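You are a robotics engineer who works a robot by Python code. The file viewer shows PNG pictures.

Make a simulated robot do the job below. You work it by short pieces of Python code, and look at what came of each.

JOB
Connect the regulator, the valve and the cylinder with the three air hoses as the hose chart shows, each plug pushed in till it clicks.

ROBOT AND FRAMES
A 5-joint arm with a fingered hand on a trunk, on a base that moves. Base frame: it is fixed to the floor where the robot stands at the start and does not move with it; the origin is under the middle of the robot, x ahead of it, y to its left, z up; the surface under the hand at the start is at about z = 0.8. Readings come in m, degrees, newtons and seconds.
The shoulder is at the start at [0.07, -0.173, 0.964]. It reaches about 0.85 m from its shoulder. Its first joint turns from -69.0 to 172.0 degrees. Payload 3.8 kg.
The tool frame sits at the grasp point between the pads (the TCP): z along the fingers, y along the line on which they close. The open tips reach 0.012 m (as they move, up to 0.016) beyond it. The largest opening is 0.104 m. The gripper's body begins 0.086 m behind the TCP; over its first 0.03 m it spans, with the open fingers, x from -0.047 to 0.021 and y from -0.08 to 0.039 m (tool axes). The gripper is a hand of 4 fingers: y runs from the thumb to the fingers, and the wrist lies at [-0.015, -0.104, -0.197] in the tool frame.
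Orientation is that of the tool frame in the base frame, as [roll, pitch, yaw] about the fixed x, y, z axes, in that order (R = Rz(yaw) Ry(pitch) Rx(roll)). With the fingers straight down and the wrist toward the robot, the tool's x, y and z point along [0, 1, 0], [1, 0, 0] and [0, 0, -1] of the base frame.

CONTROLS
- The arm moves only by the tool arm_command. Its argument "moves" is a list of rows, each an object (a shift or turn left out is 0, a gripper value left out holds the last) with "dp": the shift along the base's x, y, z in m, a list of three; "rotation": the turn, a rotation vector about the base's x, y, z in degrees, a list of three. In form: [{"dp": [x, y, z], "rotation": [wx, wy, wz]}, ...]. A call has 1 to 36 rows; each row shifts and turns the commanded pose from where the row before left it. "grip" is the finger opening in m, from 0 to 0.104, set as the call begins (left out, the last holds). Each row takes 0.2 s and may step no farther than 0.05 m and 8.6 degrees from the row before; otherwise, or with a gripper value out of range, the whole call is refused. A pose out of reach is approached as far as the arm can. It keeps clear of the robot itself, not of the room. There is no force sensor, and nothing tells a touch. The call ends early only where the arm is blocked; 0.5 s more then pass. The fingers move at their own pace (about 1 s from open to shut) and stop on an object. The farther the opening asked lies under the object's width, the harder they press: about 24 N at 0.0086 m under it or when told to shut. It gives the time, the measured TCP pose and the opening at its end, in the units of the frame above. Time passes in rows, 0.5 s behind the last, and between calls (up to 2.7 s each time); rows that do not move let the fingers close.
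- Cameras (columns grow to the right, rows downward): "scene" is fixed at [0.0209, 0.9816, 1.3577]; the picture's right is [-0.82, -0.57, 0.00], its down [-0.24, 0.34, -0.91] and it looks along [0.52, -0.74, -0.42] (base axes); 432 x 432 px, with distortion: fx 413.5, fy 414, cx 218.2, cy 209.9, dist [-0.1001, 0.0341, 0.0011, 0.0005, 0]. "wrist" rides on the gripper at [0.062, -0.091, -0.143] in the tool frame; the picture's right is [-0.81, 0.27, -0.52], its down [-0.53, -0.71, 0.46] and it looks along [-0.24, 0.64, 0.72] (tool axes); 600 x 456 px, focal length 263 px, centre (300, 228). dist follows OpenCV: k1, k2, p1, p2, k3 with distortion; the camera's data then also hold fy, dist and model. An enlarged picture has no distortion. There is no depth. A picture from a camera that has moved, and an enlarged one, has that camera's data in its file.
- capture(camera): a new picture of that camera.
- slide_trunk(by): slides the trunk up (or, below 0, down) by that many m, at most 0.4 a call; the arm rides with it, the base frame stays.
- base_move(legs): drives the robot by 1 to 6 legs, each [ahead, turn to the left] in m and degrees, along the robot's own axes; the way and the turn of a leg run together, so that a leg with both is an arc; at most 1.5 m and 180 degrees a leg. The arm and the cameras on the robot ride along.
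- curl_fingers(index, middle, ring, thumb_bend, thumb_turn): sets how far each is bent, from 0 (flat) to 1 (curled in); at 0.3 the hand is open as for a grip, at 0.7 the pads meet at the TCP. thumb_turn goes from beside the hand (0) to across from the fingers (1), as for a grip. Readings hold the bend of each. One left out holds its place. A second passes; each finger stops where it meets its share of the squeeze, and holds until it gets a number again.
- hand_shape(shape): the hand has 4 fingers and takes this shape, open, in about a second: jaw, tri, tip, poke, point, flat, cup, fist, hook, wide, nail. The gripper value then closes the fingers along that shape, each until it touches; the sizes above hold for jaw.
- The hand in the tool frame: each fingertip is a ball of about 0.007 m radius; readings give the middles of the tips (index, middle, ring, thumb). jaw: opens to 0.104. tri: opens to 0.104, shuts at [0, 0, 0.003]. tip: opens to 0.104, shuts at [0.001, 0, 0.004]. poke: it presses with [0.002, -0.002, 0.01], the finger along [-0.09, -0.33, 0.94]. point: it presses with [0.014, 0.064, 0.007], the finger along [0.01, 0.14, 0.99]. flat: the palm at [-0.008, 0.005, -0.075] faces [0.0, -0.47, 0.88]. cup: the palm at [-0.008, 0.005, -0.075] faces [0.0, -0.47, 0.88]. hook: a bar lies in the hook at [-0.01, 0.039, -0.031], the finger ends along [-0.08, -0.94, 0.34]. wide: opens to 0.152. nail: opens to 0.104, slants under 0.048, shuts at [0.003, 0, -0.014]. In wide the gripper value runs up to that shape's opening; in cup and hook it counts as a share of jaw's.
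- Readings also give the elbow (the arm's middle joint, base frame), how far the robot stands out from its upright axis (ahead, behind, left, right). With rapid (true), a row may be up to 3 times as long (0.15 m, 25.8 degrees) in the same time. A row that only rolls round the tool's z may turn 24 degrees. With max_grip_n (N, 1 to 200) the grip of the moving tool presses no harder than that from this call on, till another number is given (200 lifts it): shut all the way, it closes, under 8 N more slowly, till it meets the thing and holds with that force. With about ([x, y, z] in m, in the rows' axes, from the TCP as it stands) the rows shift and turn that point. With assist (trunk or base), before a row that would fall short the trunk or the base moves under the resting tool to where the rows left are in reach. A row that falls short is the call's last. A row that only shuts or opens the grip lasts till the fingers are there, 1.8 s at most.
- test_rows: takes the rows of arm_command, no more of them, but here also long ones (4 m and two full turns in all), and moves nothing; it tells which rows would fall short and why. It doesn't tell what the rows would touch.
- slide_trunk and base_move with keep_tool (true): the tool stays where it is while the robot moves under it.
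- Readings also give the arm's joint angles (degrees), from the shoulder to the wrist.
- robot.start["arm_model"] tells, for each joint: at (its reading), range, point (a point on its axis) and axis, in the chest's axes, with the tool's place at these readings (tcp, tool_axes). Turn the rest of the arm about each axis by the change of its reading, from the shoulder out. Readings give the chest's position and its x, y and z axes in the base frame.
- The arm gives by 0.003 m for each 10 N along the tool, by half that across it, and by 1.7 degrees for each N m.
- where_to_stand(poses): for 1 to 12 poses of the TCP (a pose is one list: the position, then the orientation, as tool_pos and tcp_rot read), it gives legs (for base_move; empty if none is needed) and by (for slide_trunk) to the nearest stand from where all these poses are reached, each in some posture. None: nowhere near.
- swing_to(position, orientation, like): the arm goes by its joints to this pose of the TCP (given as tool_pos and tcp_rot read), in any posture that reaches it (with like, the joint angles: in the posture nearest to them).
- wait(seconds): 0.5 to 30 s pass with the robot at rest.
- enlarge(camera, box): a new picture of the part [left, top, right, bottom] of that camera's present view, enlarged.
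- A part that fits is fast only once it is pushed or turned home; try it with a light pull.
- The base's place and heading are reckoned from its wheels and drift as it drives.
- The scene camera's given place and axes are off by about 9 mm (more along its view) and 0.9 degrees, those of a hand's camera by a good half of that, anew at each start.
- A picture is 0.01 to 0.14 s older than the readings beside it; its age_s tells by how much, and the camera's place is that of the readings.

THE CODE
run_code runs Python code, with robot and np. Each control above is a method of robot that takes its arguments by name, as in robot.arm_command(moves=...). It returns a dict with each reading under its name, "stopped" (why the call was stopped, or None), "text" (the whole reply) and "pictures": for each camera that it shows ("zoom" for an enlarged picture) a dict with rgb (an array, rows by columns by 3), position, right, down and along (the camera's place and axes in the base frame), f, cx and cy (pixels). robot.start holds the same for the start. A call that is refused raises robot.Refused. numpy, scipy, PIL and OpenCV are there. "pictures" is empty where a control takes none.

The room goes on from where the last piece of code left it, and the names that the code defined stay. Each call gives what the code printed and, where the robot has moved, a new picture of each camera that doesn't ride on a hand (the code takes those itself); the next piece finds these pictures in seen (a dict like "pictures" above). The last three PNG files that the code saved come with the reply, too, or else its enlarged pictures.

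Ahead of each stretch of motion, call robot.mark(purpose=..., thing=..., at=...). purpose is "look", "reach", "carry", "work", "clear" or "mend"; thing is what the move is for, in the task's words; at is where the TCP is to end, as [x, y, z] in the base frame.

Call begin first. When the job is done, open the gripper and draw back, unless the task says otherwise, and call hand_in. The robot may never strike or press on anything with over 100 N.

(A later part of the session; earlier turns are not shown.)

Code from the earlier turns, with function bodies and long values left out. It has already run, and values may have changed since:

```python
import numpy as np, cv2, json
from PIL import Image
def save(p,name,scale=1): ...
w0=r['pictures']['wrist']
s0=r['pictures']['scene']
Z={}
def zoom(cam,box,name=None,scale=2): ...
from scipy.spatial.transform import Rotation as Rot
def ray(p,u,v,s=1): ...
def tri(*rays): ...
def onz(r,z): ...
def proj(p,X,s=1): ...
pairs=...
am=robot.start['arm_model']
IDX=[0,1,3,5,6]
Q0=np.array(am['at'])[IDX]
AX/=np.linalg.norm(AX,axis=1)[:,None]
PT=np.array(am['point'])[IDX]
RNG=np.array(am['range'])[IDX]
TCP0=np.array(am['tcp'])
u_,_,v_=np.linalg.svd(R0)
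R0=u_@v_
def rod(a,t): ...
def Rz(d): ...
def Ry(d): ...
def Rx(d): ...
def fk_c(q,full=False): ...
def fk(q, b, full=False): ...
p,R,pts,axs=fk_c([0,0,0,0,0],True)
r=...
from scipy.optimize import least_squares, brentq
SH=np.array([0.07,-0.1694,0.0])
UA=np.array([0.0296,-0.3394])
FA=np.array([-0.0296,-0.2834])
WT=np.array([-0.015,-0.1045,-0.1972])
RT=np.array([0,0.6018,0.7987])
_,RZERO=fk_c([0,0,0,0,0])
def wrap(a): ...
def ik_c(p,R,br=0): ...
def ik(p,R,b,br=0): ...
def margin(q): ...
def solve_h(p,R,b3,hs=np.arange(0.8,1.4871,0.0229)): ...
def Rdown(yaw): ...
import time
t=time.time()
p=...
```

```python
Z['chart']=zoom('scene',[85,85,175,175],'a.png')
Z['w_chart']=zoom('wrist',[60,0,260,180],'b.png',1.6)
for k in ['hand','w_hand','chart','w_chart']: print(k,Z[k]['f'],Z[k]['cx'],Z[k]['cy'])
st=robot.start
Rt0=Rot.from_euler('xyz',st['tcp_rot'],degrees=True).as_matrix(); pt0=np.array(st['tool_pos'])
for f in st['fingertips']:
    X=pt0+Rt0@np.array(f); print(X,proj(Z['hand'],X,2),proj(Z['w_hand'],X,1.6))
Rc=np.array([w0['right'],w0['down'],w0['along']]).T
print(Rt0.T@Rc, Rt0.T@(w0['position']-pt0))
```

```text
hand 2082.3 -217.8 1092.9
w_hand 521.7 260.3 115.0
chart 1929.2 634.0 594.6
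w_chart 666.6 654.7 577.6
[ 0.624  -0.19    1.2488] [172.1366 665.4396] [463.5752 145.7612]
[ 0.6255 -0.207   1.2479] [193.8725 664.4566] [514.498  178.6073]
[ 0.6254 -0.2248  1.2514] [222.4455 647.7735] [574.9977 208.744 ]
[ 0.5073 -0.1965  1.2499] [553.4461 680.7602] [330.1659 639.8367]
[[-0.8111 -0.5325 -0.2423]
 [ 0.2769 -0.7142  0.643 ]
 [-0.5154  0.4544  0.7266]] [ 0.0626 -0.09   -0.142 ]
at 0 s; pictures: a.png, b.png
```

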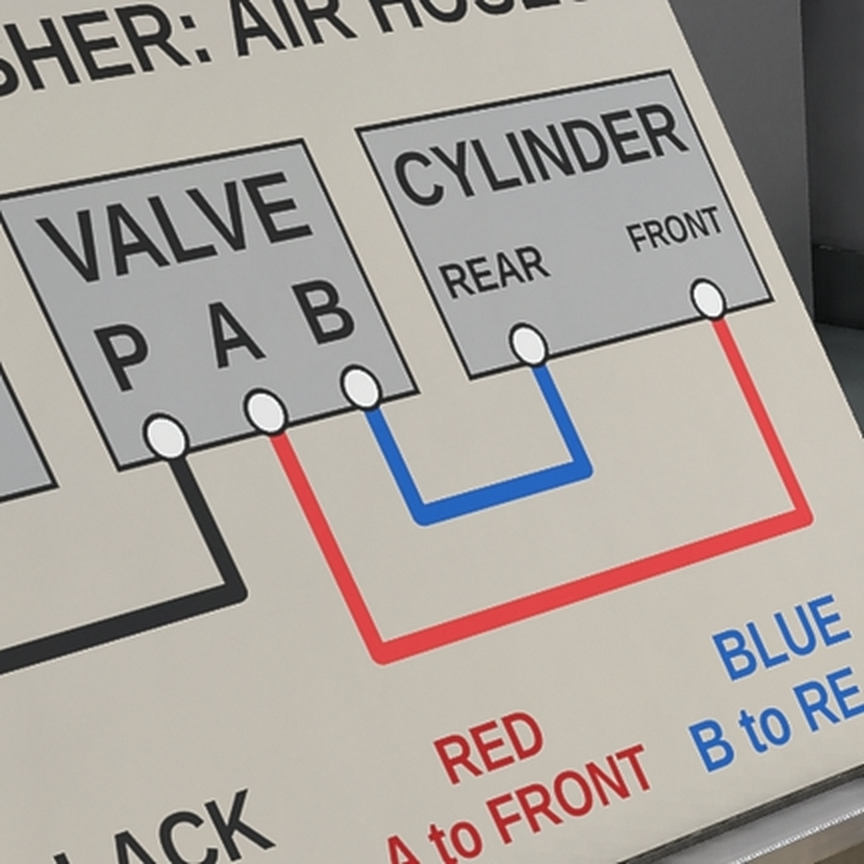

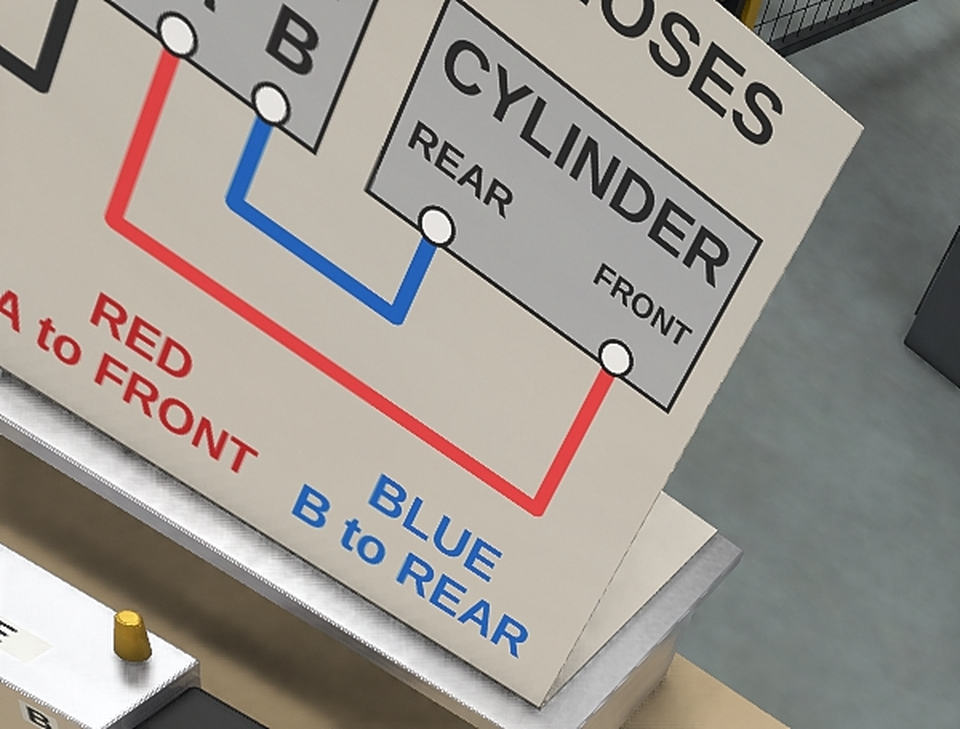

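```python
def camR(p):
    R=np.array([p['right'],p['down'],p['along']],float).T; u,_,v=np.linalg.svd(R); return u@v
def expm(v):
    t=np.linalg.norm(v); return np.eye(3) if t<1e-12 else rod(v/t,t)
OBS=[]   # (pic, kind, poseid, stand, normalized xy, name, sigma_rad)
def addobs(p,kind,pid,stand,name,u,v,s,sig=1.5):
    o,d=ray(p,u,v,s); R=camR(p); Rg=np.array([p['right'],p['down'],p['along']],float).T; c=np.linalg.solve(Rg,d)
    OBS.append(dict(o=np.array(p['position']),R=R,kind=kind,pid=pid,stand=stand,c=c/np.linalg.norm(c),name=name,sig=sig/s/p['f']))
def S(k,name,u,v,sig=2): addobs(Z[k],'s',None,None,name,u,v,2,sig)
def Wv(k,name,u,v,pid=0,stand=0,sig=2,s=1.6): addobs(Z[k],'w',pid,stand,name,u,v,s,sig)
for k,(a,b) in pairs.items():
    sg=1.5 if k in('A','B','REAR','FRONT','sil1','sil2') else 3
    if k.endswith('tip'): sg=6
    S(a[0],k,a[1],a[2],sg); Wv(b[0],k,b[1],b[2],sig=sg)
for k,a,b in [('chA',(265,412),(177,36)),('chB',(360,387),(270,104)),('chR',(528,345),(436,227)),('chF',(708,299),(616,358)),('ch1',(671,71),(761,240)),('ch2',(772,299),(668,411)),('ch3',(471,378),(367,190)),('ch4',(417,391),(316,152))]:
    S('chart',k,*a,1.5); Wv('w_chart',k,*b,sig=1.5)
S('valve','P',354,585,1.5); S('reg','OUT',491,589,1.5)
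S('valve','v_fbl',285,775,3);S('valve','v_ftl',268,484,3);S('valve','v_btl',80,421,3);S('valve','v_bbl',103,706,3)
S('reg','r_fbl',382,811,3);S('reg','r_fbr',634,668,3);S('reg','r_bbl',215,722,3);S('reg','r_ftl',334,516,3);S('reg','r_ftr',594,381,3);S('reg','r_btl',161,434,3)
TOOLPTS={}  # name -> (pid, stand, reading-frame position, sigma)
PIDP={0:pt0}
for i,(a,b) in {0:((155,607),(447,134)),1:(None,(497,168)),3:((533,627),(312,618))}.items():
    n=f'f{i}_0'; TOOLPTS[n]=(0,0,pt0+Rt0@np.array(st['fingertips'][i]),0.0007)
    if a: S('hand',n,*a,2.5)
    Wv('w_hand',n,*b,sig=4)
# structure: groups sharing a coordinate in the table's axes
EQ=[(2,['v_fbr','c1b','c2b','c3b','c4b','v_fbl','v_bbl','r_fbl','r_fbr','r_bbl'],0.0006),
(2,['A','B','P'],0.0001),(2,['REAR','FRONT'],0.0001),(2,['sil1','sil2'],0.0001),(0,['sil1','sil2'],0.0002),
(2,['v_ftr','v_ftl','v_btl'],0.0005),(2,['r_ftr','r_ftl','r_btl'],0.0005),(2,['c1t','c4t','c1tb'],0.0005),
(0,['A','B','P'],0.0001),(0,['A','v_ftr','v_fbr','v_fbl','v_ftl'],0.0008),(0,['REAR','FRONT'],0.0002),(0,['REAR','c1t','c1b','c2b','c3b','c4b','c4t'],0.0008),
(0,['OUT','r_fbl','r_fbr','r_ftl','r_ftr'],0.0008),(1,['v_fbl','v_ftl','v_btl','v_bbl'],0.0005),(1,['r_fbl','r_ftl','r_btl','r_bbl'],0.0005),(1,['v_ftr','v_fbr'],0.0005),(1,['r_ftr','r_fbr'],0.0005),
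(1,['c1t','c1b','c1tb'],0.0005),(1,['c4t','c4b'],0.0005),(0,['v_btl','v_bbl'],0.0005),(0,['r_btl','r_bbl'],0.0005),
(0,['chA','chB','chR','chF','ch2','ch3','ch4'],0.0003),(2,['chA','chB','chR','chF','ch2','ch3','ch4'],0.0003)]
LM={}; CAL=dict(s=np.zeros(6),w=np.zeros(6),yaw=np.zeros(1)); STAND={0:np.zeros(3)}; STC={0:np.zeros(3)}; PN={}; STSIG={}
def stT(stand,ST=None):
    d=(ST or STAND)[stand]; R=rod([0,0,1],d[2]); c=STC[stand]
    return R, c-R@c+np.array([d[0],d[1],0])
def truecam(o,R,kind,pid,stand,cal=None,ST=None,pn=None):
    cal=cal or CAL; pn=PN if pn is None else pn
    if kind=='s': return o+cal['s'][:3],R@expm(cal['s'][3:])
    o2=o+R@cal['w'][:3]; R2=R@expm(cal['w'][3:])
    if pid in pn:
        n=pn[pid]; E=expm(n[3:]); o2=PIDP[pid]+E@(o2-PIDP[pid])+n[:3]; R2=E@R2
    Rs,ts=stT(stand,ST); return Rs@o2+ts,Rs@R2
def BA(verbose=True,psig=(0.0005,0.15)):
    names=sorted({o['name'] for o in OBS}|set(TOOLPTS)); pids=sorted(PIDP); sts=[s for s in sorted(STAND) if s]
    for n in names:
        if n not in LM:
            rs=[]
            for o in OBS:
                if o['name']==n:
                    oo,RR=truecam(o['o'],o['R'],o['kind'],o['pid'],o['stand']); rs.append((oo,RR@o['c']))
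            LM[n]=TOOLPTS[n][2].copy() if n in TOOLPTS else (tri(*rs)[0] if len({tuple(np.round(r[0],3)) for r in rs})>1 else onz(rs[0],0.84))
    x0=np.concatenate([CAL['s'],CAL['w'],CAL['yaw']]+[STAND[s] for s in sts]+[PN.get(p,np.zeros(6)) for p in pids]+[LM[n] for n in names])
    def unp(x):
        cal=dict(s=x[:6],w=x[6:12],yaw=x[12:13]); i=13; ST={0:np.zeros(3)}
        for s in sts: ST[s]=x[i:i+3]; i+=3
        pn={}
        for p in pids: pn[p]=x[i:i+6]; i+=6
        return cal,ST,pn,dict(zip(names,x[i:].reshape(-1,3)))
    def res(x):
        cal,ST,pn,L=unp(x); r=[]; cache={}
        for o in OBS:
            key=(o['kind'],o['pid'])
            if key not in cache: cache[key]=truecam(o['o'],o['R'],o['kind'],o['pid'],o['stand'],cal,ST,pn)
            oo,RR=cache[key]; c=RR.T@(L[o['name']]-oo); c0=o['c']
            r+=[(c[0]/c[2]-c0[0]/c0[2])/o['sig'],(c[1]/c[2]-c0[1]/c0[2])/o['sig']]
        for n,(pid,stand,X,sg) in TOOLPTS.items():
            nn=pn[pid]; Rs,ts=stT(stand,ST); r+=list((Rs@(PIDP[pid]+expm(nn[3:])@(X-PIDP[pid])+nn[:3])+ts-L[n])/sg)
        Rw=rod([0,0,1],-cal['yaw'][0])
        for ax,g,sg in EQ:
            v=np.array([Rw[ax]@L[n] for n in g if n in L])
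            if len(v)>1: r+=list((v-v.mean())/sg)
        r+=list(cal['s'][:3]/0.007)+list(cal['s'][3:]/0.011)+list(cal['w'][:3]/0.0035)+list(cal['w'][3:]/0.007)+[cal['yaw'][0]/0.01]
        for s in sts: r+=list(ST[s]/STSIG.get(s,np.array([0.02,0.02,0.03])))
        for p in pids: r+=list(pn[p][:3]/psig[0])+list(pn[p][3:]/np.radians(psig[1]))
        return np.array(r)
    sol=least_squares(res,x0,x_scale=0.001,max_nfev=12)
    cal,ST,pn,L=unp(sol.x); CAL.update(cal); STAND.update(ST); PN.update(pn); LM.update(L)
    if verbose:
        r=sol.fun; print('chi2',(r**2).sum(),'n',len(r)-len(x0))
        for i,o in enumerate(OBS):
            if np.hypot(*r[2*i:2*i+2])>2.5: print('  big',o['name'],o['kind'],o['pid'],r[2*i:2*i+2])
        print('scene',CAL['s'][:3],np.degrees(CAL['s'][3:]),'wrist',CAL['w'][:3],np.degrees(CAL['w'][3:]),'yaw',np.degrees(CAL['yaw']))
        for s in sts: print('stand',s,STAND[s][:2],np.degrees(STAND[s][2]))
        C=np.linalg.inv(sol.jac.T@sol.jac); sd=np.sqrt(np.diag(C))[-3*len(names):].reshape(-1,3)
        for n in ['OUT','P','A','B','REAR','FRONT','v_fbl','v_ftl','r_ftl']: print(n,LM[n],sd[names.index(n)])
t=time.time();BA();print(time.time()-t)
print(LM['b1tip'],LM['b2tip'])
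```

```text
chi2 218.12738577980312 n 108
  big chA s None [0.8716 2.5856]
  big chB s None [0.8121 3.0296]
  big chR s None [0.989  2.8925]
  big chF s None [0.9535 3.038 ]
  big ch2 s None [-1.1    -3.2712]
  big ch2 w 0 [ 1.9386 -2.281 ]
  big ch3 s None [-1.5476 -4.1926]
  big ch3 w 0 [ 1.8239 -1.8269]
  big ch4 s None [-0.871  -3.9834]
scene [ 0.0003 -0.0023 -0.0106] [-0.3201  0.4414 -0.4714] wrist [ 0.002   0.0017 -0.0029] [-0.2266  0.5389 -0.2864] yaw [0.0098]
OUT [0.7154 0.5072 0.8454] [0.0037 0.0036 0.0026]
P [0.7164 0.2502 0.8458] [0.0027 0.0026 0.0024]
A [0.7164 0.2012 0.8458] [0.0026 0.0024 0.0024]
B [0.7164 0.1516 0.8458] [0.0025 0.0022 0.0024]
REAR [ 0.7172 -0.0364  0.8461] [0.0022 0.0018 0.0024]
FRONT [ 0.7172 -0.2143  0.8461] [0.0021 0.0018 0.0024]
v_fbl [0.7171 0.2751 0.8075] [0.0029 0.0027 0.0027]
v_ftl [0.7169 0.275  0.8804] [0.0028 0.0027 0.0023]
r_ftl [0.7151 0.5415 0.8808] [0.0037 0.0037 0.0024]
1.9844331741333008
[ 0.4223 -0.0807  0.8176] [ 0.3858 -0.0962  0.8232]
at 0 s; pictures: none, as the robot has not moved
```

```python
EQ=EQ[:-2]+[(0,['chA','chB','chR','chF'],0.0003),(2,['chA','chB','chR','chF'],0.0003),(0,['ch2','ch3','ch4'],0.0003),(2,['ch2','ch3','ch4'],0.0003)]
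OBS[:]=[o for o in OBS if o['name']!='b2tip']
BA(); print(LM['b1tip'],LM['ch1'])
def cal_pic(p,kind='s',pid=None,stand=0):
    o,R=truecam(np.array(p['position']),camR(p),kind,pid,stand); q=dict(p); q.update(position=o,right=R[:,0],down=R[:,1],along=R[:,2]); return q
ZT=LM['v_fbl'][2]
def sz(k,u,v,z,s=2): return onz(ray(cal_pic(Z[k]),u,v,s),z)
zc=ZT+0.0085
for k,a,b in [('red',(654,326),(347,298)),('red',(602,500),(281,476)),('black',(317,310),(337,462)),('black',(518,322),(532,460)),('blue',(348,598),(342,522)),('blue',(518,594),(482,540))]:
    A=sz(k,*a,zc);B=sz(k,*b,zc);d=A-B;print(k,A,B,np.linalg.norm(d),np.degrees(np.arctan2(d[1],d[0])))
# orthophoto of the table
def ortho(p,z,x=(0.25,1.0),y=(-0.45,0.8),res=0.0012):
    xs=np.arange(x[1],x[0],-res); ys=np.arange(y[1],y[0],-res)
    Y,X=np.meshgrid(ys,xs); P=np.stack([X,Y,np.full_like(X,z)],-1)-p['position']
    zz=P@p['along']; a=P@p['right']/zz; b=P@p['down']/zz
    if p.get('dist') is not None:
        k1,k2,p1,p2,k3=p['dist']; r2=a*a+b*b; k=1+k1*r2+k2*r2*r2
        a,b=a*k+2*p1*a*b+p2*(r2+2*a*a), b*k+p1*(r2+2*b*b)+2*p2*a*b
    u=p['cx']+p['f']*a-0.5; v=p['cy']+p.get('fy',p['f'])*b-0.5; u[zz<=0]=-10
    im=cv2.remap(p['rgb'],u.astype(np.float32),v.astype(np.float32),cv2.INTER_CUBIC)
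    return im,xs,ys
def grid(im,xs,ys,step=0.1):
    im=im.copy(); res=xs[0]-xs[1]
    for g in np.arange(np.ceil(xs[-1]/step)*step,xs[0],step):
        r=int(round((xs[0]-g)/res)); cv2.line(im,(0,r),(im.shape[1],r),(255,255,255),1); cv2.putText(im,f'{g:.2f}',(2,r-2),0,0.45,(0,0,0),1)
    for g in np.arange(np.ceil(ys[-1]/step)*step,ys[0],step):
        c=int(round((ys[0]-g)/res)); cv2.line(im,(c,0),(c,im.shape[0]),(255,255,255),1); cv2.putText(im,f'{g:.2f}',(c+2,12),0,0.45,(0,0,0),1)
    return im
Image.fromarray(grid(*ortho(cal_pic(s0),ZT+0.004))).save('a.png')
```

```text
chi2 19.53727650325022 n 107
scene [-0.0007 -0.0001 -0.0078] [-0.4276  0.4219 -0.4204] wrist [ 0.0023  0.0018 -0.0029] [-0.2095  0.4514 -0.1947] yaw [0.0491]
OUT [0.717  0.5085 0.845 ] [0.0037 0.0036 0.0026]
P [0.7168 0.2518 0.8457] [0.0027 0.0026 0.0024]
A [0.7168 0.2028 0.8457] [0.0026 0.0024 0.0024]
B [0.7168 0.1531 0.8457] [0.0025 0.0022 0.0024]
REAR [ 0.7174 -0.0354  0.8454] [0.0022 0.0018 0.0024]
FRONT [ 0.7175 -0.2135  0.8454] [0.0021 0.0018 0.0024]
v_fbl [0.7177 0.2764 0.807 ] [0.0029 0.0027 0.0027]
v_ftl [0.7174 0.2764 0.8803] [0.0028 0.0027 0.0023]
r_ftl [0.7167 0.5429 0.8806] [0.0037 0.0037 0.0024]
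[ 0.4221 -0.0796  0.817 ] [0.9408 0.0058 1.1357]
red [0.4001 0.5207 0.8155] [0.4444 0.5443 0.8155] 0.050147792756702426 -151.92307825600307
red [0.3828 0.5552 0.8155] [0.4261 0.5798 0.8155] 0.04981285178626531 -150.36902723277817
black [0.5356 0.2226 0.8155] [0.4977 0.2705 0.8155] 0.06104021227580797 -51.605313866577795
black [0.498  0.2017 0.8155] [0.466  0.2467 0.8155] 0.05520197902740641 -54.571006871126656
blue [ 0.4239 -0.0821  0.8155] [ 0.4437 -0.1236  0.8155] 0.046003827785205446 115.44724916422474
blue [ 0.3899 -0.1097  0.8155] [ 0.4098 -0.1348  0.8155] 0.03198029242344079 128.29707210941413
at 0 s; pictures: a.png
```

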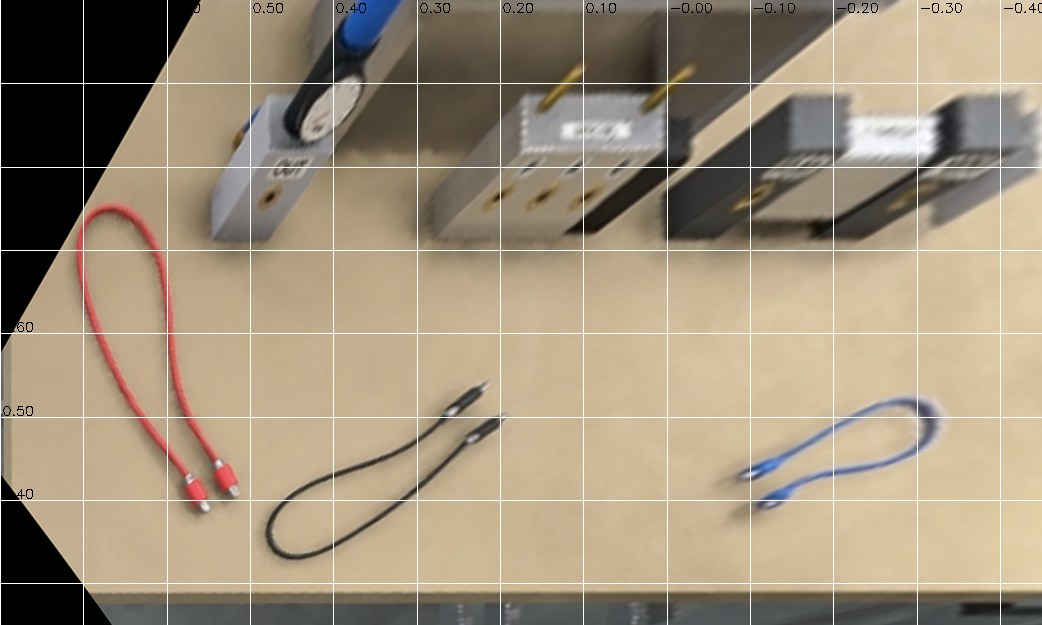

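```python
print('leg foot',onz(ray(cal_pic(Z['base']),460,503,2),0.0))
for z in (0.2,0.25,0.3): print('base corners',[onz(ray(cal_pic(Z['base']),*uv,2),z)[:2] for uv in [(465,588),(690,558),(366,790)]])
RB=np.diag([1.,-1,-1])
def Rg(phi,a,t): return Rz(phi)@Rx(t)@Ry(-a)@RB
L1=np.linalg.norm(UA);L2=np.linalg.norm(FA);OFF=np.arctan2(UA[0],-UA[1])-np.arctan2(FA[0],-FA[1])
def ikv(p,R,bx,by,bh,h,br=0):
    bx,by,bh,h=np.broadcast_arrays(bx,by,bh,h); c,s=np.cos(np.radians(bh)),np.sin(np.radians(bh))
    def toc(v): return np.stack([c*v[0]+s*v[1],-s*v[0]+c*v[1],v[2]+0*c])
    Ww=p+R@WT; W=toc([Ww[0]-bx,Ww[1]-by,Ww[2]-h])-SH.reshape(3,*[1]*bx.ndim)
    with np.errstate(invalid='ignore'):
        j4=np.arccos(((W**2).sum(0)-L1*L1-L2*L2)/(2*L1*L2))+OFF
        wx=UA[0]+FA[0]*np.cos(j4)-FA[1]*np.sin(j4); wz=UA[1]+FA[0]*np.sin(j4)+FA[1]*np.cos(j4)
        j2=np.arcsin(W[1]/wz)
        if br: j2=np.pi-j2
        j1=np.arctan2(W[0],-W[2])-np.arctan2(wx,-wz*np.cos(j2))
        def ry(v,t): return np.stack([np.cos(t)*v[0]+np.sin(t)*v[2],v[1],-np.sin(t)*v[0]+np.cos(t)*v[2]])
        def rx(v,t): return np.stack([v[0],np.cos(t)*v[1]-np.sin(t)*v[2],np.sin(t)*v[1]+np.cos(t)*v[2]])
        def tof(v): return ry(rx(ry(toc(v),j1),j2),j4)
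        r=tof(R@RT); err=np.degrees(np.arcsin(r[1])); j6=np.arctan2(r[0],-r[2])
        xx=ry(tof(R[:,0]),j6); j7=np.arctan2(xx[0],xx[1])
    q=np.degrees(np.stack([j1,j2,j4,j6,j7],-1)); q[...,0]=wrap(q[...,0]-50)+50; q[...,1]=wrap(q[...,1]-60)+60
    return q,err
pp,RR=fk([60,30,70,-50,100],[0.1,0.2,30,1.2]); print(ikv(pp,RR,np.array([0.1]),0.2,30,1.2))
def marg(q): return np.minimum(q-RNG[:,0],RNG[:,1]-q).min(-1)
BX,BY,BH,HH=np.meshgrid(np.arange(-0.15,0.101,0.05),np.arange(-0.5,0.8,0.025),np.arange(-20,121,5.),np.arange(0.95,1.481,0.01),indexing='ij')
def feas(p,phi,a,ts,tol=1.0,m=4):
    F=np.zeros(BX.shape,bool)
    for t in ts:
        for br in (0,1):
            q,e=ikv(np.array(p),Rg(phi,a,t),BX,BY,BH,HH,br)
            with np.errstate(invalid='ignore'): F|=(np.abs(e)<tol)&(marg(q)>m)&(q[...,2]>25)
    return F
t=time.time()
for a in (0,12):
    F=feas([0.517,0.246,0.82],-52,a,[0],tol=3)
    print('a',a,F.sum(),time.time()-t)
    for i in (3,4,5):
        print('x',BX[i,0,0,0])
        for k in range(BH.shape[2]):
            f=F[i,:,k,:]
            if f.any(): print('  hd',BH[0,0,k,0],'y',BY[i,:,k,:][f].min().round(3),BY[i,:,k,:][f].max().round(3),'h',HH[i,:,k,:][f].min().round(2),HH[i,:,k,:][f].max().round(2))
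```

```text
leg foot [ 0.3418 -0.4744  0.    ]
base corners [array([ 0.2565, -0.1644]), array([ 0.1056, -0.3127]), array([0.251, 0.07 ])]
base corners [array([ 0.2462, -0.1146]), array([ 0.1019, -0.2565]), array([0.241 , 0.1096])]
base corners [array([ 0.2359, -0.0648]), array([ 0.0982, -0.2002]), array([0.2309, 0.1493])]
(array([[ 60.0467,  30.0032,  69.9538, -49.9899,  99.9765]]), array([0.0111]))
a 0 461 1.7064192295074463
x 2.7755575615628914e-17
  hd 10.0 y 0.7 0.75 h 1.23 1.27
  hd 15.0 y 0.575 0.775 h 1.25 1.37
  hd 20.0 y 0.475 0.625 h 1.37 1.42
  hd 25.0 y 0.375 0.5 h 1.39 1.43
  hd 30.0 y 0.25 0.375 h 1.39 1.44
  hd 35.0 y 0.25 0.275 h 1.4 1.43
x 0.05000000000000002
  hd 5.0 y 0.725 0.775 h 1.25 1.29
  hd 10.0 y 0.625 0.775 h 1.31 1.39
  hd 15.0 y 0.525 0.7 h 1.38 1.44
  hd 20.0 y 0.45 0.575 h 1.4 1.47
  hd 25.0 y 0.35 0.475 h 1.42 1.48
  hd 30.0 y 0.3 0.375 h 1.43 1.48
x 0.1
  hd 0.0 y 0.75 0.775 h 1.28 1.3
  hd 5.0 y 0.65 0.775 h 1.34 1.4
  hd 10.0 y 0.575 0.75 h 1.38 1.46
  hd 15.0 y 0.5 0.65 h 1.41 1.48
  hd 20.0 y 0.425 0.525 h 1.43 1.48
  hd 25.0 y 0.35 0.425 h 1.44 1.48
  hd 30.0 y 0.325 0.35 h 1.45 1.48
  hd 40.0 y -0.025 -0.025 h 1.32 1.32
a 12 654 3.2757108211517334
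x 2.7755575615628914e-17
  hd 10.0 y 0.75 0.775 h 1.21 1.24
  hd 15.0 y 0.65 0.775 h 1.28 1.34
  hd 20.0 y 0.575 0.75 h 1.34 1.4
  hd 25.0 y 0.5 0.65 h 1.37 1.44
  hd 30.0 y 0.425 0.55 h 1.39 1.46
  hd 35.0 y 0.4 0.475 h 1.4 1.47
x 0.05000000000000002
  hd 5.0 y 0.775 0.775 h 1.25 1.26
  hd 10.0 y 0.675 0.775 h 1.29 1.36
  hd 15.0 y 0.625 0.775 h 1.34 1.42
  hd 20.0 y 0.55 0.725 h 1.37 1.46
  hd 25.0 y 0.5 0.625 h 1.4 1.48
  hd 30.0 y 0.45 0.5 h 1.41 1.48
  hd 50.0 y 0.05 0.075 h 1.38 1.4
  hd 55.0 y 0.0 0.05 h 1.35 1.4
x 0.1
  hd 5.0 y 0.725 0.775 h 1.29 1.37
  hd 10.0 y 0.65 0.775 h 1.34 1.43
  hd 15.0 y 0.6 0.75 h 1.37 1.47
  hd 20.0 y 0.55 0.7 h 1.4 1.48
  hd 25.0 y 0.475 0.55 h 1.41 1.48
  hd 50.0 y 0.0 0.125 h 1.37 1.47
  hd 55.0 y -0.025 0.075 h 1.36 1.45
at 0 s; pictures: none, as the robot has not moved
```

```python
PORT={k:LM[k].copy() for k in ['OUT','P','A','B','REAR','FRONT']}
BX,BY,BH,HH=np.meshgrid(np.arange(-0.10,0.101,0.05),np.arange(-0.6,0.8,0.05),np.arange(-20,121,5.),np.arange(1.0,1.481,0.02),indexing='ij')
def best_t(p,phi,a,ts,tol=2.0,m=4):
    T=np.full(BX.shape[:3],np.nan)
    for t in ts[::-1]:
        F=feas(p,phi,a,[t],tol,m).any(-1); T[F]=t
    return T
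def show(T,i):
    print('x=',round(BX[i,0,0,0],2)); print('  hd  '+' '.join(f'{int(round(y*100)):3d}' for y in BY[0,:,0,0]))
    for k in range(BH.shape[2]):
        if np.isfinite(T[i,:,k]).any(): print(f'{int(BH[0,0,k,0]):4d}  '+' '.join('  .' if np.isnan(v) else f'{int(v):3d}' for v in T[i,:,k]))
t=time.time()
a=8
TS=list(range(0,56,4))
TI={k:best_t(PORT[k]-[0.017,0,0],0,a,TS) for k in ['OUT','P','A','FRONT']}
TP={k:best_t(p,phi,a,[0,-3,3,-6,6],tol=3) for k,(p,phi) in dict(k1=([0.517,0.246,0.82],-52),k2=([0.482,0.224,0.82],-54),r1=([0.42,0.53,0.82],-152),b1=([0.435,-0.10,0.82],115)).items()}
print(time.time()-t)
for k in ['OUT','P','FRONT']: print(k); show(TI[k],2)
for k in TP: print(k); show(TP[k],2)
```

```text
.   .   .   .   .   .   .   .   .   .   6   0   0   0   0  -6
  25    .   .   .   .   .   .   .   .   .   .   .   .   .   .   .   .   .   .   .   .   6   3   0   0  -3  -3  -6   .
  30    .   .   .   .   .   .   .   .   .   .   .   .   .   .   .   .   .   .   .   3   0   0   0  -3   .   .   .   .
  35    .   .   .   .   .   .   .   .   .   .   .   .   .   .   .   .   .   .   .   0   0  -6   .   .   .   .   .   .
  40    .   .   .   .   .   .   .   .   .   .   .   .   .   .   .   .   .   .   .  -6   .   .   .   .   .   .   .   .
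k2
x= 0.0
  hd  -60 -55 -50 -45 -40 -35 -30 -25 -20 -15 -10  -5   0   5  10  15  20  25  30  35  40  45  50  55  60  65  70  75
   5    .   .   .   .   .   .   .   .   .   .   .   .   .   .   .   .   .   .   .   .   .   .   .   .   .   6   3   3
  10    .   .   .   .   .   .   .   .   .   .   .   .   .   .   .   .   .   .   .   .   .   .   .   .   3   0   0   0
  15    .   .   .   .   .   .   .   .   .   .   .   .   .   .   .   .   .   .   .   .   .   .   6   3   0   0   0  -3
  20    .   .   .   .   .   .   .   .   .   .   .   .   .   .   .   .   .   .   .   .   .   6   0   0   0  -3   .  -6
  25    .   .   .   .   .   .   .   .   .   .   .   .   .   .   .   .   .   .   .   .   3   0   0  -3  -6   .   .   .
  30    .   .   .   .   .   .   .   .   .   .   .   .   .   .   .   .   .   .   .   .   0   0  -6   .   .   .   .   .
  35    .   .   .   .   .   .   .   .   .   .   .   .   .   .   .   .   .   .   .   .  -3   .   .   .   .   .   .   .
  45    .   .   .   .   .   .   .   .   .   .   .   .   3   .   .   .   .   .   .   .   .   .   .   .   .   .   .   .
  50    .   .   .   .   .   .   .   .   .   .   .   6   3   .   .   .   .   .   .   .   .   .   .   .   .   .   .   .
r1
x= 0.0
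  hd  -60 -55 -50 -45 -40 -35 -30 -25 -20 -15 -10  -5   0   5  10  15  20  25  30  35  40  45  50  55  60  65  70  75
  10    .   .   .   .   .   .   .   .   .   .   .   .   .   .   .   .   .   .   .   .   .   .   .   .   .   .   .   0
  15    .   .   .   .   .   .   .   .   .   .   .   .   .   .   .   .   .   .   .   .   .   .   .   .   .  -6   0  -6
  20    .   .   .   .   .   .   .   .   .   .   .   .   .   .   .   .   .   .   .   .   .   .   .   .   .   0  -3   .
  25    .   .   .   .   .   .   .   .   .   .   .   .   .   .   .   .   .   .   .   .   .   .   .   .   0   0   .   .
  30    .   .   .   .   .   .   .   .   .   .   .   .   .   .   .   .   .   .   .   .   .   .   .   0   0   .   .   .
  35    .   .   .   .   .   .   .   .   .   .   .   .   .   .   .   .   .   .   .   .   .   .   0   0   .   .   .   .
  40    .   .   .   .   .   .   .   .   .   .   .   .   .   .   .   .   .   .   .   .   .   0   0   3   .   .   .   .
  45    .   .   .   .   .   .   .   .   .   .   .   .   .   .   .   .   .   .   .   .   0   0  -3   .   .   .   .   .
  50    .   .   .   .   .   .   .   .   .   .   .   .   .   .   .   .   .   .   .   0   0   0   .   .   .   .   .   .
  55    .   .   .   .   .   .   .   .   .   .   .   .   .   .   .   .   .   .   .   0   0   .   .   .   .   .   .   .
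  60    .   .   .   .   .   .   .   .   .   .   .   .   .   .   .   .   .   .   0   0  -3   .   .   .   .   .   .   .
  65    .   .   .   .   .   .   .   .   .   .   .   .   .   .   .   .   .   0   0   0   .   .   .   .   .   .   .   .
  70    .   .   .   .   .   .   .   .   .   .   .   .   .   .   .   .   0   0   3   .   .   .   .   .   .   .   .   .
  75    .   .   .   .   .   .   .   .   .   .   .   .   .   .   .   0   0   0   .   .   .   .   .   .   .   .   .   .
  80    .   .   .   .   .   .   .   .   .   .   .   .   .   .   0   0   0   0   .  -6   .   .   .   .   .   .   .   .
  85    .   .   .   .   .   .   .   .   .   .   .   .   .   0   0   3   3   .   0   .   .   .   .   .   .   .   .   .
  90    .   .   .   .   .   .   .   .   .   .   .   .   0   0   0   .   .  -6  -6   .   .   .   .   .   .   .   .   .
  95    .   .   .   .   .   .   .   .   .   .   .   0   0   0   0   .   .   0   .   .   .   .   .   .   .   .   .   .
 100    .   .   .   .   .   .   .   .   .   .   6   0   0   6   .   .   0  -3  -6  -6   .   .   .   .   .   .   .   .
 105    .   .   .   .   .   .   .   .   .   .   0   0   0   .   .  -3   0  -3  -3  -3   .   .   .   .   .   .   .   .
 110    .   .   .   .   .   .   .   .   .   .   0   0   .  -6  -6   0   0   0   0  -3  -3  -6   .   .   .   .   .   .
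 115    .   .   .   .   .   .   .   .   .   0   0   .  -3   0  -3   0   0   0   0  -3   0   0  -6   .   .   .   .   .
 120    .   .   .   .   .   .   .   .   .  -3   .  -6   0   0  -3   0   0   0   0   0   0   0   0   0   .   .   .   .
b1
x= 0.0
  hd  -60 -55 -50 -45 -40 -35 -30 -25 -20 -15 -10  -5   0   5  10  15  20  25  30  35  40  45  50  55  60  65  70  75
 -15    .   .   .   .   .   .   .   .   .   .   .   .   .   .   .   .   .   .   .   6   .   .   .   .   .   .   .   .
 -10    .   .   .   .   .   .   .   .   .   .   .   .   .   .   .   .   .   0   0   0   0   0   .   .   .   .   .   .
  -5    .   .   .   .   .   .   .   .   .   .   .   .   .   .   .   0   0   0   0   0   0   0   0   .   .   .   .   .
   0    .   .   .   .   .   .   .   .   .   6   6   .   .   .   0   0   0   3   0   0   0   3   0   .   .   .   .   .
   5    .   .   .   .   .   .   .   .   0   3   0   .   .   0   0   0   0   3   0   0   0   6   3   .   .   .   .   .
  10    .   .   .   .   .   .   .  -6   0   0   .   .   .   0   0   .   6   .   .   .   .   0   0   .   .   .   .   .
  15    .   .   .   .   .   .   .   0   0   0   .   .   3   0   .   6   .   6   .   0   0   .  -3   .   .   .   .   .
  20    .   .   .   .   .   .   .   0   0   .   .   .   3   0  -6   0   0  -3  -3   0   0   0   .   .   .   .   .   .
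  25    .   .   .   .   .   .   .   0   0   .   .   6   0   0   0   0  -3   0   0   0   0   .   .   .   .   .   .   .
  30    .   .   .   .   .   .   .   0   0   .   .   6  -6   0   0   0   0   0   0   0  -3   0   .   .   .   .   .   .
  35    .   .   .   .   .   .   .   0   0   .   .   0   0   0   0   0   0   0   0   0   0   3   .   .   .   .   .   .
  40    .   .   .   .   .   .   .   0   0  -3  -6   0   0   0   0   0   0   0   0   0   0   .   .   .   .   .   .   .
  45    .   .   .   .   .   .   6   0   0   0   0   0   0   0   0   0   0   0   0   0   6   .   .   .   .   .   .   .
  50    .   .   .   .   .   .   0   0   0   0   0   0   0   0   0   0   0   0   0   .   .   0   .   .   .   .   .   .
  55    .   .   .   .   .   0   0   0   0   0   0   0   3   3   3   3   3   3   6   .  -3   .   .   .   .   .   .   .
  60    .   .   .   .   3   0   0   0   0   3   3   6   6   6   .   .   6   .   .  -3   0   .   .   .   .   .   .   .
  65    .   .   .   6   0   0   0   0   3   6   6   .   .   .   .   .   .   .   0   0   .   .   .   .   .   .   .   .
  70    .   .   3   0   0   0   0   0   6   6   .   .   .   .   .   .   .   .   0   3   .   .   .   .   .   .   .   .
  75    .   3   0   0   0   0   0   3   .   .   .   .   .   .   .   .   .   .   6   .   .   .   .   .   .   .   .   .
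  80    0   0   0   0   0   0   0   6   .   .   .   .   .   .   .   .   .   .   .   .   .   .   .   .   .   .   .   .
  85    0   0   0   0   0   0   6   .   .   .   .   .   .   .   .   .   .   .   .   .   .   .   .   .   .   .   .   .
  90    0   0   0   0   0   0   6   .   .   .   .   .   .   .   .   .   .   .   .   .   .   .   .   .   .   .   .   .
  95    0   0   0   0   0   3   .   .   .   .   .   .   .   .   .   .   .   .   .   .   .   .   .   .   .   .   .   .
 100    0   0   0   0   0   6   .   .   .   .   .   .   .   .   .   .   .   .   .   .   .   .   .   .   .   .   .   .
 105    0   0   0   0   3   .   .   .   .   .   .   .   .   .   .   .   .   .   .   .   .   .   .   .   .   .   .   .
 110    0   0   0   0   6   .   .   .   .   .   .   .   .   .   .   .   .   .   .   .   .   .   .   .   .   .   .   .
 115    0   0   0   0   .   .   .   .   .   .   .   .   .   .   .   .   .   .   .   .   .   .   .   .   .   .   .   .
 120    0   0   0   3   .   .   .   .   .   .   .   .   .   .   .   .   .   .   .   .   .   .   .   .   .   .   .   .
at 0 s; pictures: none, as the robot has not moved
```

```python
def show(T,i,y0=-0.4,h0=-10,h1=100):
    js=[j for j in range(BY.shape[1]) if BY[0,j,0,0]>=y0-1e-6]
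    print('x=',round(BX[i,0,0,0],2)); print(' hd '+''.join(f'{int(round(BY[0,j,0,0]*100)):3d}' for j in js))
    for k in range(0,BH.shape[2],2):
        if np.isfinite(T[i,js,k]).any() and h0<=BH[0,0,k,0]<=h1: print(f'{int(BH[0,0,k,0]):3d} '+''.join('  .' if np.isnan(v) else f'{int(v):3d}' for v in T[i,js,k]))
for k in ['OUT','P','FRONT']:
    print(k); show(TI[k],2); show(TI[k],4)
```

```text
OUT
x= 0.0
 hd -40-35-30-25-20-15-10 -5  0  5 10 15 20 25 30 35 40 45 50 55 60 65 70 75
-10   .  .  .  .  .  .  .  .  .  .  .  .  .  .  .  .  .  .  .  . 40 40 36  .
  0   .  .  .  .  .  .  .  .  .  .  .  .  .  .  .  .  . 40 40 40 40 36 36 32
 10   .  .  .  .  .  .  .  .  .  .  .  .  .  .  . 44 44 44 40 36 36 32 28 24
 20   .  .  .  .  .  .  .  .  .  .  .  .  .  . 44 44 40 36  . 32 28 24 20 16
 30   .  .  .  .  .  .  .  .  .  .  .  .  . 40 40 36 32 28 28 24 16 12  8  4
 40   .  .  .  .  .  .  .  .  .  .  .  . 40 36 32 28 24 20 16 12  8  4  0  0
 50   .  .  .  .  .  .  .  .  .  .  . 36 32 28 24 20 16 12  8  0  0  0  .  .
 60   .  .  .  .  .  .  .  .  .  . 40 32 24 20 16  8  4  0  0  0  .  .  .  .
 70   .  .  .  .  .  .  .  .  .  . 32 24 16 12  4  0  0  .  .  .  .  .  .  .
 80   .  .  .  .  .  .  .  .  . 36 24  .  8  0  .  .  .  .  .  .  .  .  .  .
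 90   .  .  .  .  .  .  .  .  . 32  .  .  .  .  .  .  .  .  .  .  .  .  .  .
100   .  .  .  .  .  .  .  .  .  .  .  .  .  .  .  .  .  .  .  .  .  . 48  .
x= 0.1
 hd -40-35-30-25-20-15-10 -5  0  5 10 15 20 25 30 35 40 45 50 55 60 65 70 75
-10   .  .  .  .  .  .  .  .  .  .  .  .  .  .  .  .  .  . 52 48 44 44 40 36
  0   .  .  .  .  .  .  .  .  .  .  .  .  .  .  .  . 52 48 48 44 40 36 32 28
 10   .  .  .  .  .  .  .  .  .  .  .  .  .  . 52 52 48 44 40  . 36 28 24 20
 20   .  .  .  .  .  .  .  .  .  .  .  .  . 52 48 48 44 40 36 32 24 20 16 12
 30   .  .  .  .  .  .  .  .  .  . 48 52 48 48 44 40 36 32 28 20 16 12  4  0
 40   .  .  .  .  .  .  .  .  . 48 48 44 44 40 36 32 28 20 16 12  8  0  0  0
 50   .  .  .  .  .  .  .  .  . 44 40 36 32 28 24 20 16 12  8  0  0  0  .  .
 60   .  .  .  .  .  .  .  . 40 36 32 28 24 20 16  8  4  0  0  .  .  .  .  .
 70   .  .  .  .  .  .  . 44 36 28 20 16 12  8  4  0  0  .  .  .  .  .  .  .
 80   .  .  .  .  .  .  . 36  . 20 12  4  0  0  .  .  .  .  .  .  .  .  .  .
 90   .  .  .  .  .  .  .  .  .  .  4  .  .  .  .  .  .  .  .  .  .  .  .  .
P
x= 0.0
 hd -40-35-30-25-20-15-10 -5  0  5 10 15 20 25 30 35 40 45 50 55 60 65 70 75
-10   .  .  .  .  .  .  .  .  .  .  .  .  .  .  . 40 40 36  .  .  .  .  .  .
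  0   .  .  .  .  .  .  .  .  .  .  .  . 40 44 40 40 36 36 32 32 28  .  .  .
 10   .  .  .  .  .  .  .  .  .  . 40 44  . 40 36 32 32 28 24 20 20 20 20  .
 20   .  .  .  .  .  .  .  .  . 44 44 40 36 32 32 28 24 20 16 12  8  4  4  4
 30   .  .  .  .  .  .  .  . 40 40 36 32 28 24 20 16 12  8  4  0  0  0  0  .
 40   .  .  .  .  .  .  . 40 36 32 28 24 20 16 12  8  0  0  0  .  .  .  .  .
 50   .  .  .  .  .  . 36 32 28 24 20 16 12  4  0  0  0  .  .  .  .  .  .  .
 60   .  .  .  .  . 36 28 24 20 16  8  4  0  0  .  .  .  .  .  .  .  .  .  .
 70   .  .  .  .  . 28  . 16  8  4  0  .  .  .  .  .  .  .  .  .  .  .  .  .
 80   .  .  .  .  .  .  .  .  0  .  .  .  .  .  .  .  .  .  .  .  .  .  .  .
 90   .  .  .  .  . 16  .  .  .  .  .  .  .  .  .  .  .  . 44  .  .  .  .  .
100   .  .  .  .  .  .  .  .  .  .  .  .  .  .  .  .  . 44  .  .  .  .  .  .
x= 0.1
 hd -40-35-30-25-20-15-10 -5  0  5 10 15 20 25 30 35 40 45 50 55 60 65 70 75
-10   .  .  .  .  .  .  .  .  .  .  .  .  . 52 48 44 40 40 36 32 28 28 24 24
  0   .  .  .  .  .  .  .  .  .  .  . 52 48 48 44 40 36 32 28 24 20 16 12 12
 10   .  .  .  .  .  .  .  .  . 52 52 48 44 40 36 32 28 24 20 16 12  4  0  0
 20   .  .  .  .  .  .  .  . 52 48 44 44 40 36 28 24 20 16  8  4  0  0  0  0
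 30   .  .  .  .  . 48 52 48 48 44 40 36 32 24 20 16 12  4  0  0  0  0  .  .
 40   .  .  .  . 48 48 44 44 40 36 32 24 20 16 12  4  0  0  0  0  .  .  .  .
 50   .  .  . 48 44 40 36 32 28 24 20 16 12  4  0  0  0  .  .  .  .  .  .  .
 60   .  .  . 40 36 32 28 24 20 12  8  4  0  0  .  .  .  .  .  .  .  .  .  .
 70   .  .  . 32 28 20 16 12  8  0  0  0  .  .  .  .  .  .  .  .  .  .  .  .
 80   .  . 36 24 16 12  4  0  .  .  .  .  .  .  .  .  .  .  .  .  .  .  .  .
 90   .  . 28  .  8  .  .  .  .  .  .  .  .  .  .  .  .  .  .  . 44  .  .  .
FRONT
x= 0.0
 hd -40-35-30-25-20-15-10 -5  0  5 10 15 20 25 30 35 40 45 50 55 60 65 70 75
-10   .  .  .  .  .  . 40 40  .  .  .  .  .  .  .  .  .  .  .  .  .  .  .  .
  0   .  . 44 40 44 40 40 36 32 32 28 28  .  .  .  .  .  .  .  .  .  .  .  .
 10   . 44 44 40 40 36 32 28 28 24 20 20 20  .  .  .  .  .  .  .  .  .  .  .
 20  44 40 40 36 32 28 24 20 16 16 12  8  4  4  8  .  .  .  .  .  .  .  .  .
 30  40 36 32 28 24 20 16 12  8  4  0  0  0  . 12  0  .  .  .  .  .  .  .  .
 40  32 28 24 20 16 12  4  0  0  0  .  .  .  .  .  .  .  .  .  .  .  .  .  .
 50  24 20 12  8  4  0  0  0  .  .  .  .  .  .  .  .  .  .  .  .  .  .  .  .
 60  12  8  4  0  0  .  .  .  .  .  .  .  .  .  .  .  .  .  .  .  .  .  .  .
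 70   4  0  .  .  .  .  .  .  .  .  .  .  .  .  .  .  .  .  .  .  .  .  .  .
 90   .  .  .  .  .  .  .  .  . 40  .  .  .  .  .  .  .  .  .  .  .  .  .  .
100   .  .  .  .  .  .  . 52 40  .  .  .  .  .  .  .  .  .  .  .  .  .  .  .
x= 0.1
 hd -40-35-30-25-20-15-10 -5  0  5 10 15 20 25 30 35 40 45 50 55 60 65 70 75
-10   .  .  .  . 48 48 44 40  . 36 32 28 24 24 24  .  .  .  .  .  .  .  .  .
  0   .  . 52 48 44 44 40 36 32 28 24 20 16 12 12  8  .  .  .  .  .  .  .  .
 10  52 48 48 44 40 36 32 28 24 20 12  8  4  0  0  0  0  0  .  .  .  .  .  .
 20  48 44 40 36 32 28 24 20 12  8  4  0  0  0  0  .  .  4  .  .  .  .  .  .
 30  40 40 32 28 24 20 12  8  4  0  0  0  .  .  .  .  .  .  .  .  .  .  .  .
 40  32 28 24 20 16  8  4  0  0  0  .  .  .  .  .  .  .  .  .  .  .  .  .  .
 50  24 20 12  8  4  0  0  .  .  .  .  .  .  .  .  .  .  .  .  .  .  .  .  .
 60  12  8  4  0  0  .  .  .  .  .  .  .  .  .  .  .  .  .  .  .  .  .  .  .
 70   0  0  .  .  .  .  .  .  .  .  .  .  .  .  .  .  .  .  .  .  .  .  .  .
 80   .  .  .  .  .  .  .  .  .  .  . 52  .  .  .  .  .  .  .  .  .  .  .  .
 90   .  .  .  .  .  .  .  .  .  .  . 40  .  .  .  .  .  .  .  .  .  .  .  .
at 0 s; pictures: none, as the robot has not moved
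```

```python
def ony(r,y):
    o,d=r; return o+d*(y-o[1])/d[1]
def onx(r,x):
    o,d=r; return o+d*(x-o[0])/d[0]
pr=cal_pic(Z['reg'])
for n,uv in dict(gauge=(459,331),gtop=(480,228),knob=(323,62),knobfront=(390,72)).items(): print(n,ony(ray(pr,*uv,2),PORT['OUT'][1]))
for n in ['r_fbl','r_fbr','r_bbl','r_ftl','sil1','sil2','v_ftr','c1t','c4t']: print(n,LM[n])
for uv in [(490,568),(490,611),(473,597),(509,581)]: print(onx(ray(pr,*uv,2),PORT['OUT'][0])-PORT['OUT'])
prd=cal_pic(Z['red'])
pts={n:onz(ray(prd,*uv,2),zc) for n,uv in dict(tip=(604,500),front=(514,494),back=(343,480),fer=(282,476)).items()}
for n in pts: print(n,np.linalg.norm(pts[n]-pts['tip']))
dist=(pts['front']-prd['position'])@prd['along']; print(dist, 'dia',100/2/prd['f']*dist,'nip',54/2/prd['f']*dist)
Z['w_b']=zoom('wrist',[35,396,95,456],'a.png',1.6)
Z['k_b']=zoom('scene',[212,238,248,274],'b.png',2)
Z['b_b']=zoom('scene',[298,194,334,230],'c.png',2)
```

```text
gauge [0.7143 0.5085 0.9095]
gtop [0.7017 0.5085 0.9377]
knob [0.7469 0.5085 0.9627]
knobfront [0.7242 0.5085 0.9668]
r_fbl [0.7171 0.543  0.8069]
r_fbr [0.717  0.4752 0.8068]
r_bbl [0.7747 0.5431 0.8069]
r_ftl [0.7167 0.5429 0.8806]
sil1 [0.7618 0.2572 0.9048]
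sil2 [0.7619 0.148  0.9047]
v_ftr [0.7183 0.1287 0.8804]
c1t [ 0.7185 -0.0047  0.8799]
c4t [ 0.7186 -0.2444  0.8799]
[ 0.     -0.0005  0.005 ]
[ 0.      0.0011 -0.005 ]
[0.     0.0047 0.0004]
[ 0.     -0.0047 -0.0004]
tip 0.0
front 0.013885643331994602
back 0.040482506261831856
fer 0.049963978706386955
0.7324679851255516 dia 0.01529288427270652 nip 0.008258157507261521
at 0 s; pictures: a.png, b.png, c.png
```

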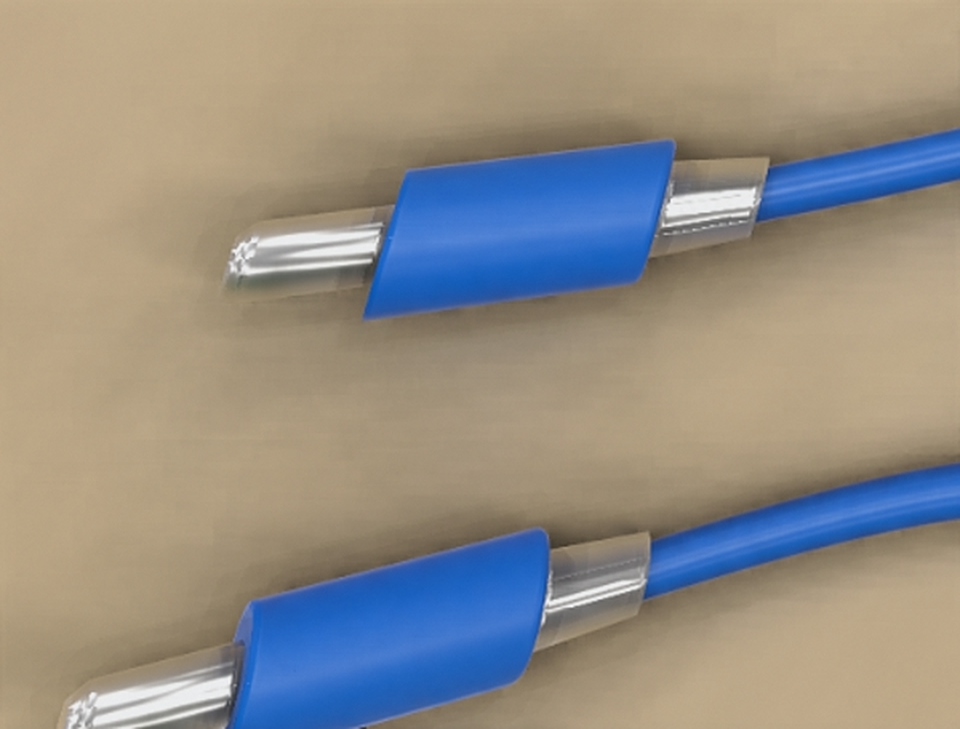

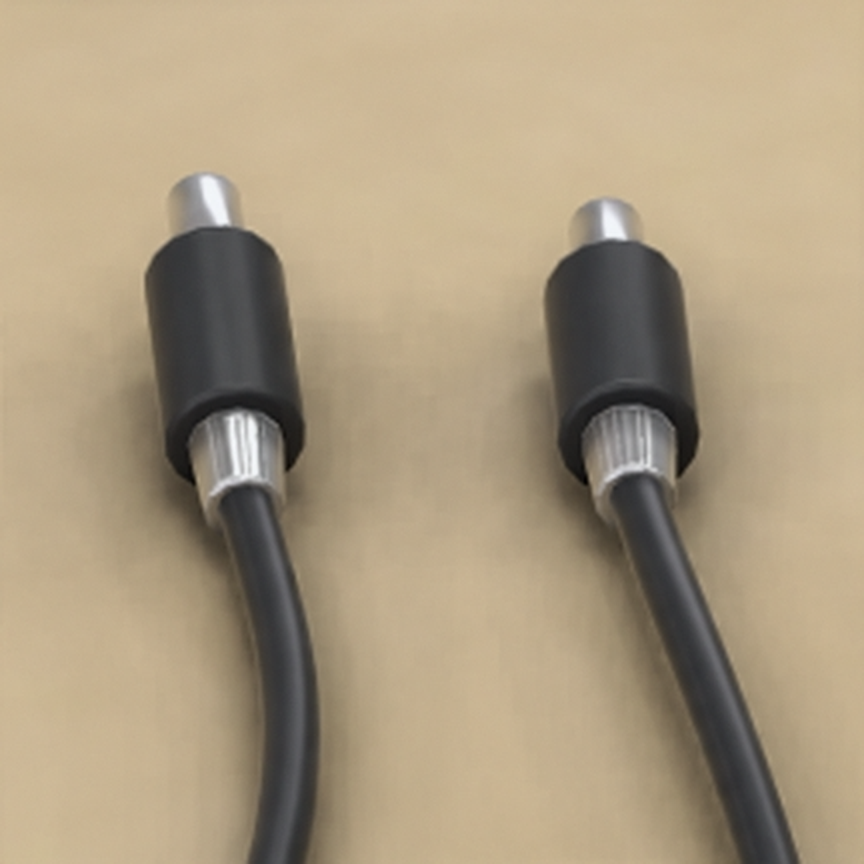

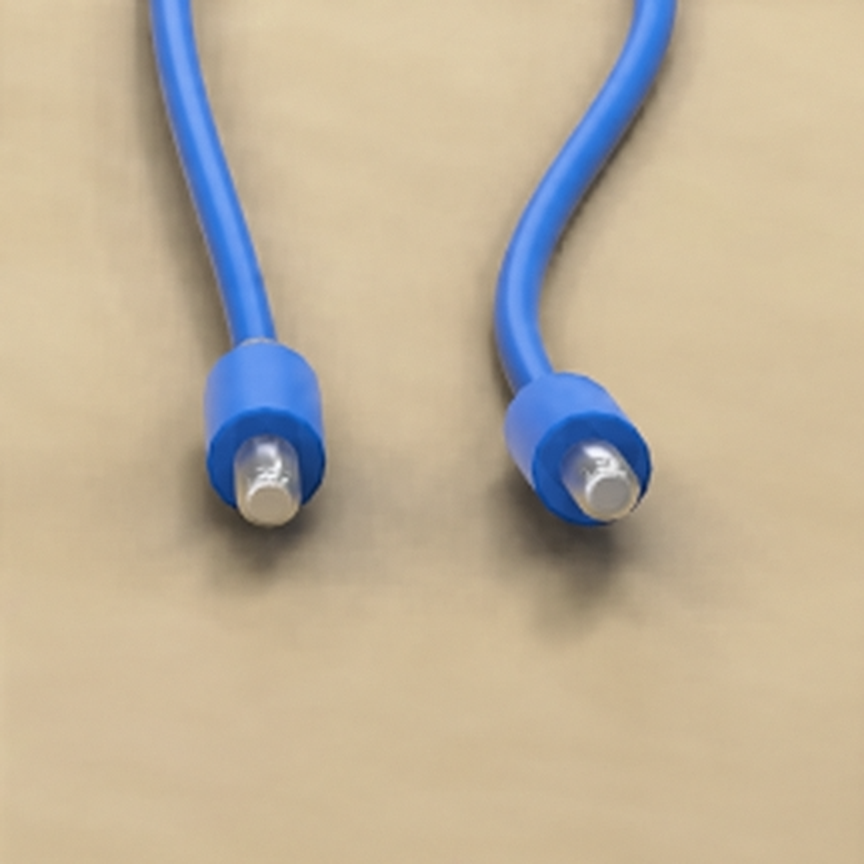

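```python
def solve_t(p,phi,a,b,tr=(-40,70),brs=(0,1)):
    out=[]
    for br in brs:
        prev=None
        for t in np.arange(tr[0],tr[1]+1,4.):
            q,e=ik(np.array(p),Rg(phi,a,t),b,br)
            if q is not None and prev is not None and prev[1]*e<=0:
                try: tt=brentq(lambda t:ik(np.array(p),Rg(phi,a,t),b,br)[1],prev[0],t)
                except Exception: tt=None
                if tt is not None:
                    q2,_=ik(np.array(p),Rg(phi,a,tt),b,br)
                    if margin(q2)>0: out.append((tt,q2))
            prev=(t,e) if q is not None else None
    return out
def fm(o): return ' | '.join(f"t{t:5.1f} q{np.round(q).astype(int)}" for t,q in o) or '-'
T={'k1':([0.515,0.25,0.817],-52,18),'k2':([0.481,0.226,0.817],-54,15),'OUT':(PORT['OUT']-[0.017,0,0],0,11),'OUT-':(PORT['OUT']-[0.09,0,0],0,11),'P':(PORT['P']-[0.017,0,0],0,11),'A':(PORT['A']-[0.017,0,0],0,11)}
for b in [(0.0,0.55,30,1.364),(0.0,0.55,30,1.40),(0.0,0.6,27,1.364),(0.0,0.6,27,1.39),(-0.05,0.55,30,1.364),(0.0,0.5,35,1.40),(0.03,0.58,28,1.42)]:
    print(b)
    for k,(p,phi,a) in T.items(): print('   ',k,fm(solve_t(p,phi,a,b)))
```

```text
(0.0, 0.55, 30, 1.364)
    k1 t -5.9 q[  10   31   61 -110  161]
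    k2 t-14.1 q[  10   32   57 -114  158]
    OUT t 24.3 q[ 35  19  48 -81 115]
    OUT- t 23.1 q[ 19  18  74 -92 120]
    P t  6.3 q[ 27  37  42 -72 106]
    A t  4.3 q[ 29  40  34 -65 104]
(0.0, 0.55, 30, 1.4)
    k1 t -2.9 q[  11   29   54 -101  163]
    k2 t-10.9 q[  11   30   50 -105  160]
    OUT t 25.6 q[ 38  18  36 -70 115]
    OUT- t 24.0 q[ 20  17  67 -85 120]
    P t 10.0 q[ 34  35  23 -58 104]
    A -
(0.0, 0.6, 27, 1.364)
    k1 t -5.1 q[  11   33   58 -105  157]
    k2 t-12.5 q[  11   34   54 -109  154]
    OUT t 23.0 q[ 35  20  48 -79 112]
    OUT- t 21.2 q[ 19  19  74 -91 116]
    P t  7.5 q[ 33  37  30 -63 100]
    A -
(0.0, 0.6, 27, 1.39)
    k1 t -2.9 q[ 12  32  53 -99 158]
    k2 t-10.1 q[  12   33   48 -102  156]
    OUT t 24.0 q[ 36  19  39 -72 112]
    OUT- t 21.9 q[ 19  19  69 -86 117]
    P -
    A -
(-0.05, 0.55, 30, 1.364)
    k1 t -0.6 q[  18   32   51 -102  159]
    k2 t -8.2 q[  18   33   47 -106  156]
    OUT -
    OUT- t 23.7 q[ 29  18  58 -85 117]
    P -
    A -
(0.0, 0.5, 35, 1.4)
    k1 t -6.6 q[  12   28   53 -106  166]
    k2 t-15.2 q[  12   28   47 -110  163]
    OUT t 25.3 q[ 37  18  37 -72 120]
    OUT- t 24.1 q[ 20  17  67 -86 125]
    P t  7.0 q[ 26  36  37 -68 112]
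    A t  4.9 q[ 27  38  29 -62 109]
(0.03, 0.58, 28, 1.42)
    k1 t -3.0 q[  8  29  54 -97 162]
    k2 t-10.8 q[   8   30   49 -101  160]
    OUT t 24.5 q[ 30  18  45 -72 115]
    OUT- t 23.6 q[ 14  17  71 -83 120]
    P t  8.3 q[ 28  35  29 -58 105]
    A -
at 0 s; pictures: none, as the robot has not moved
```

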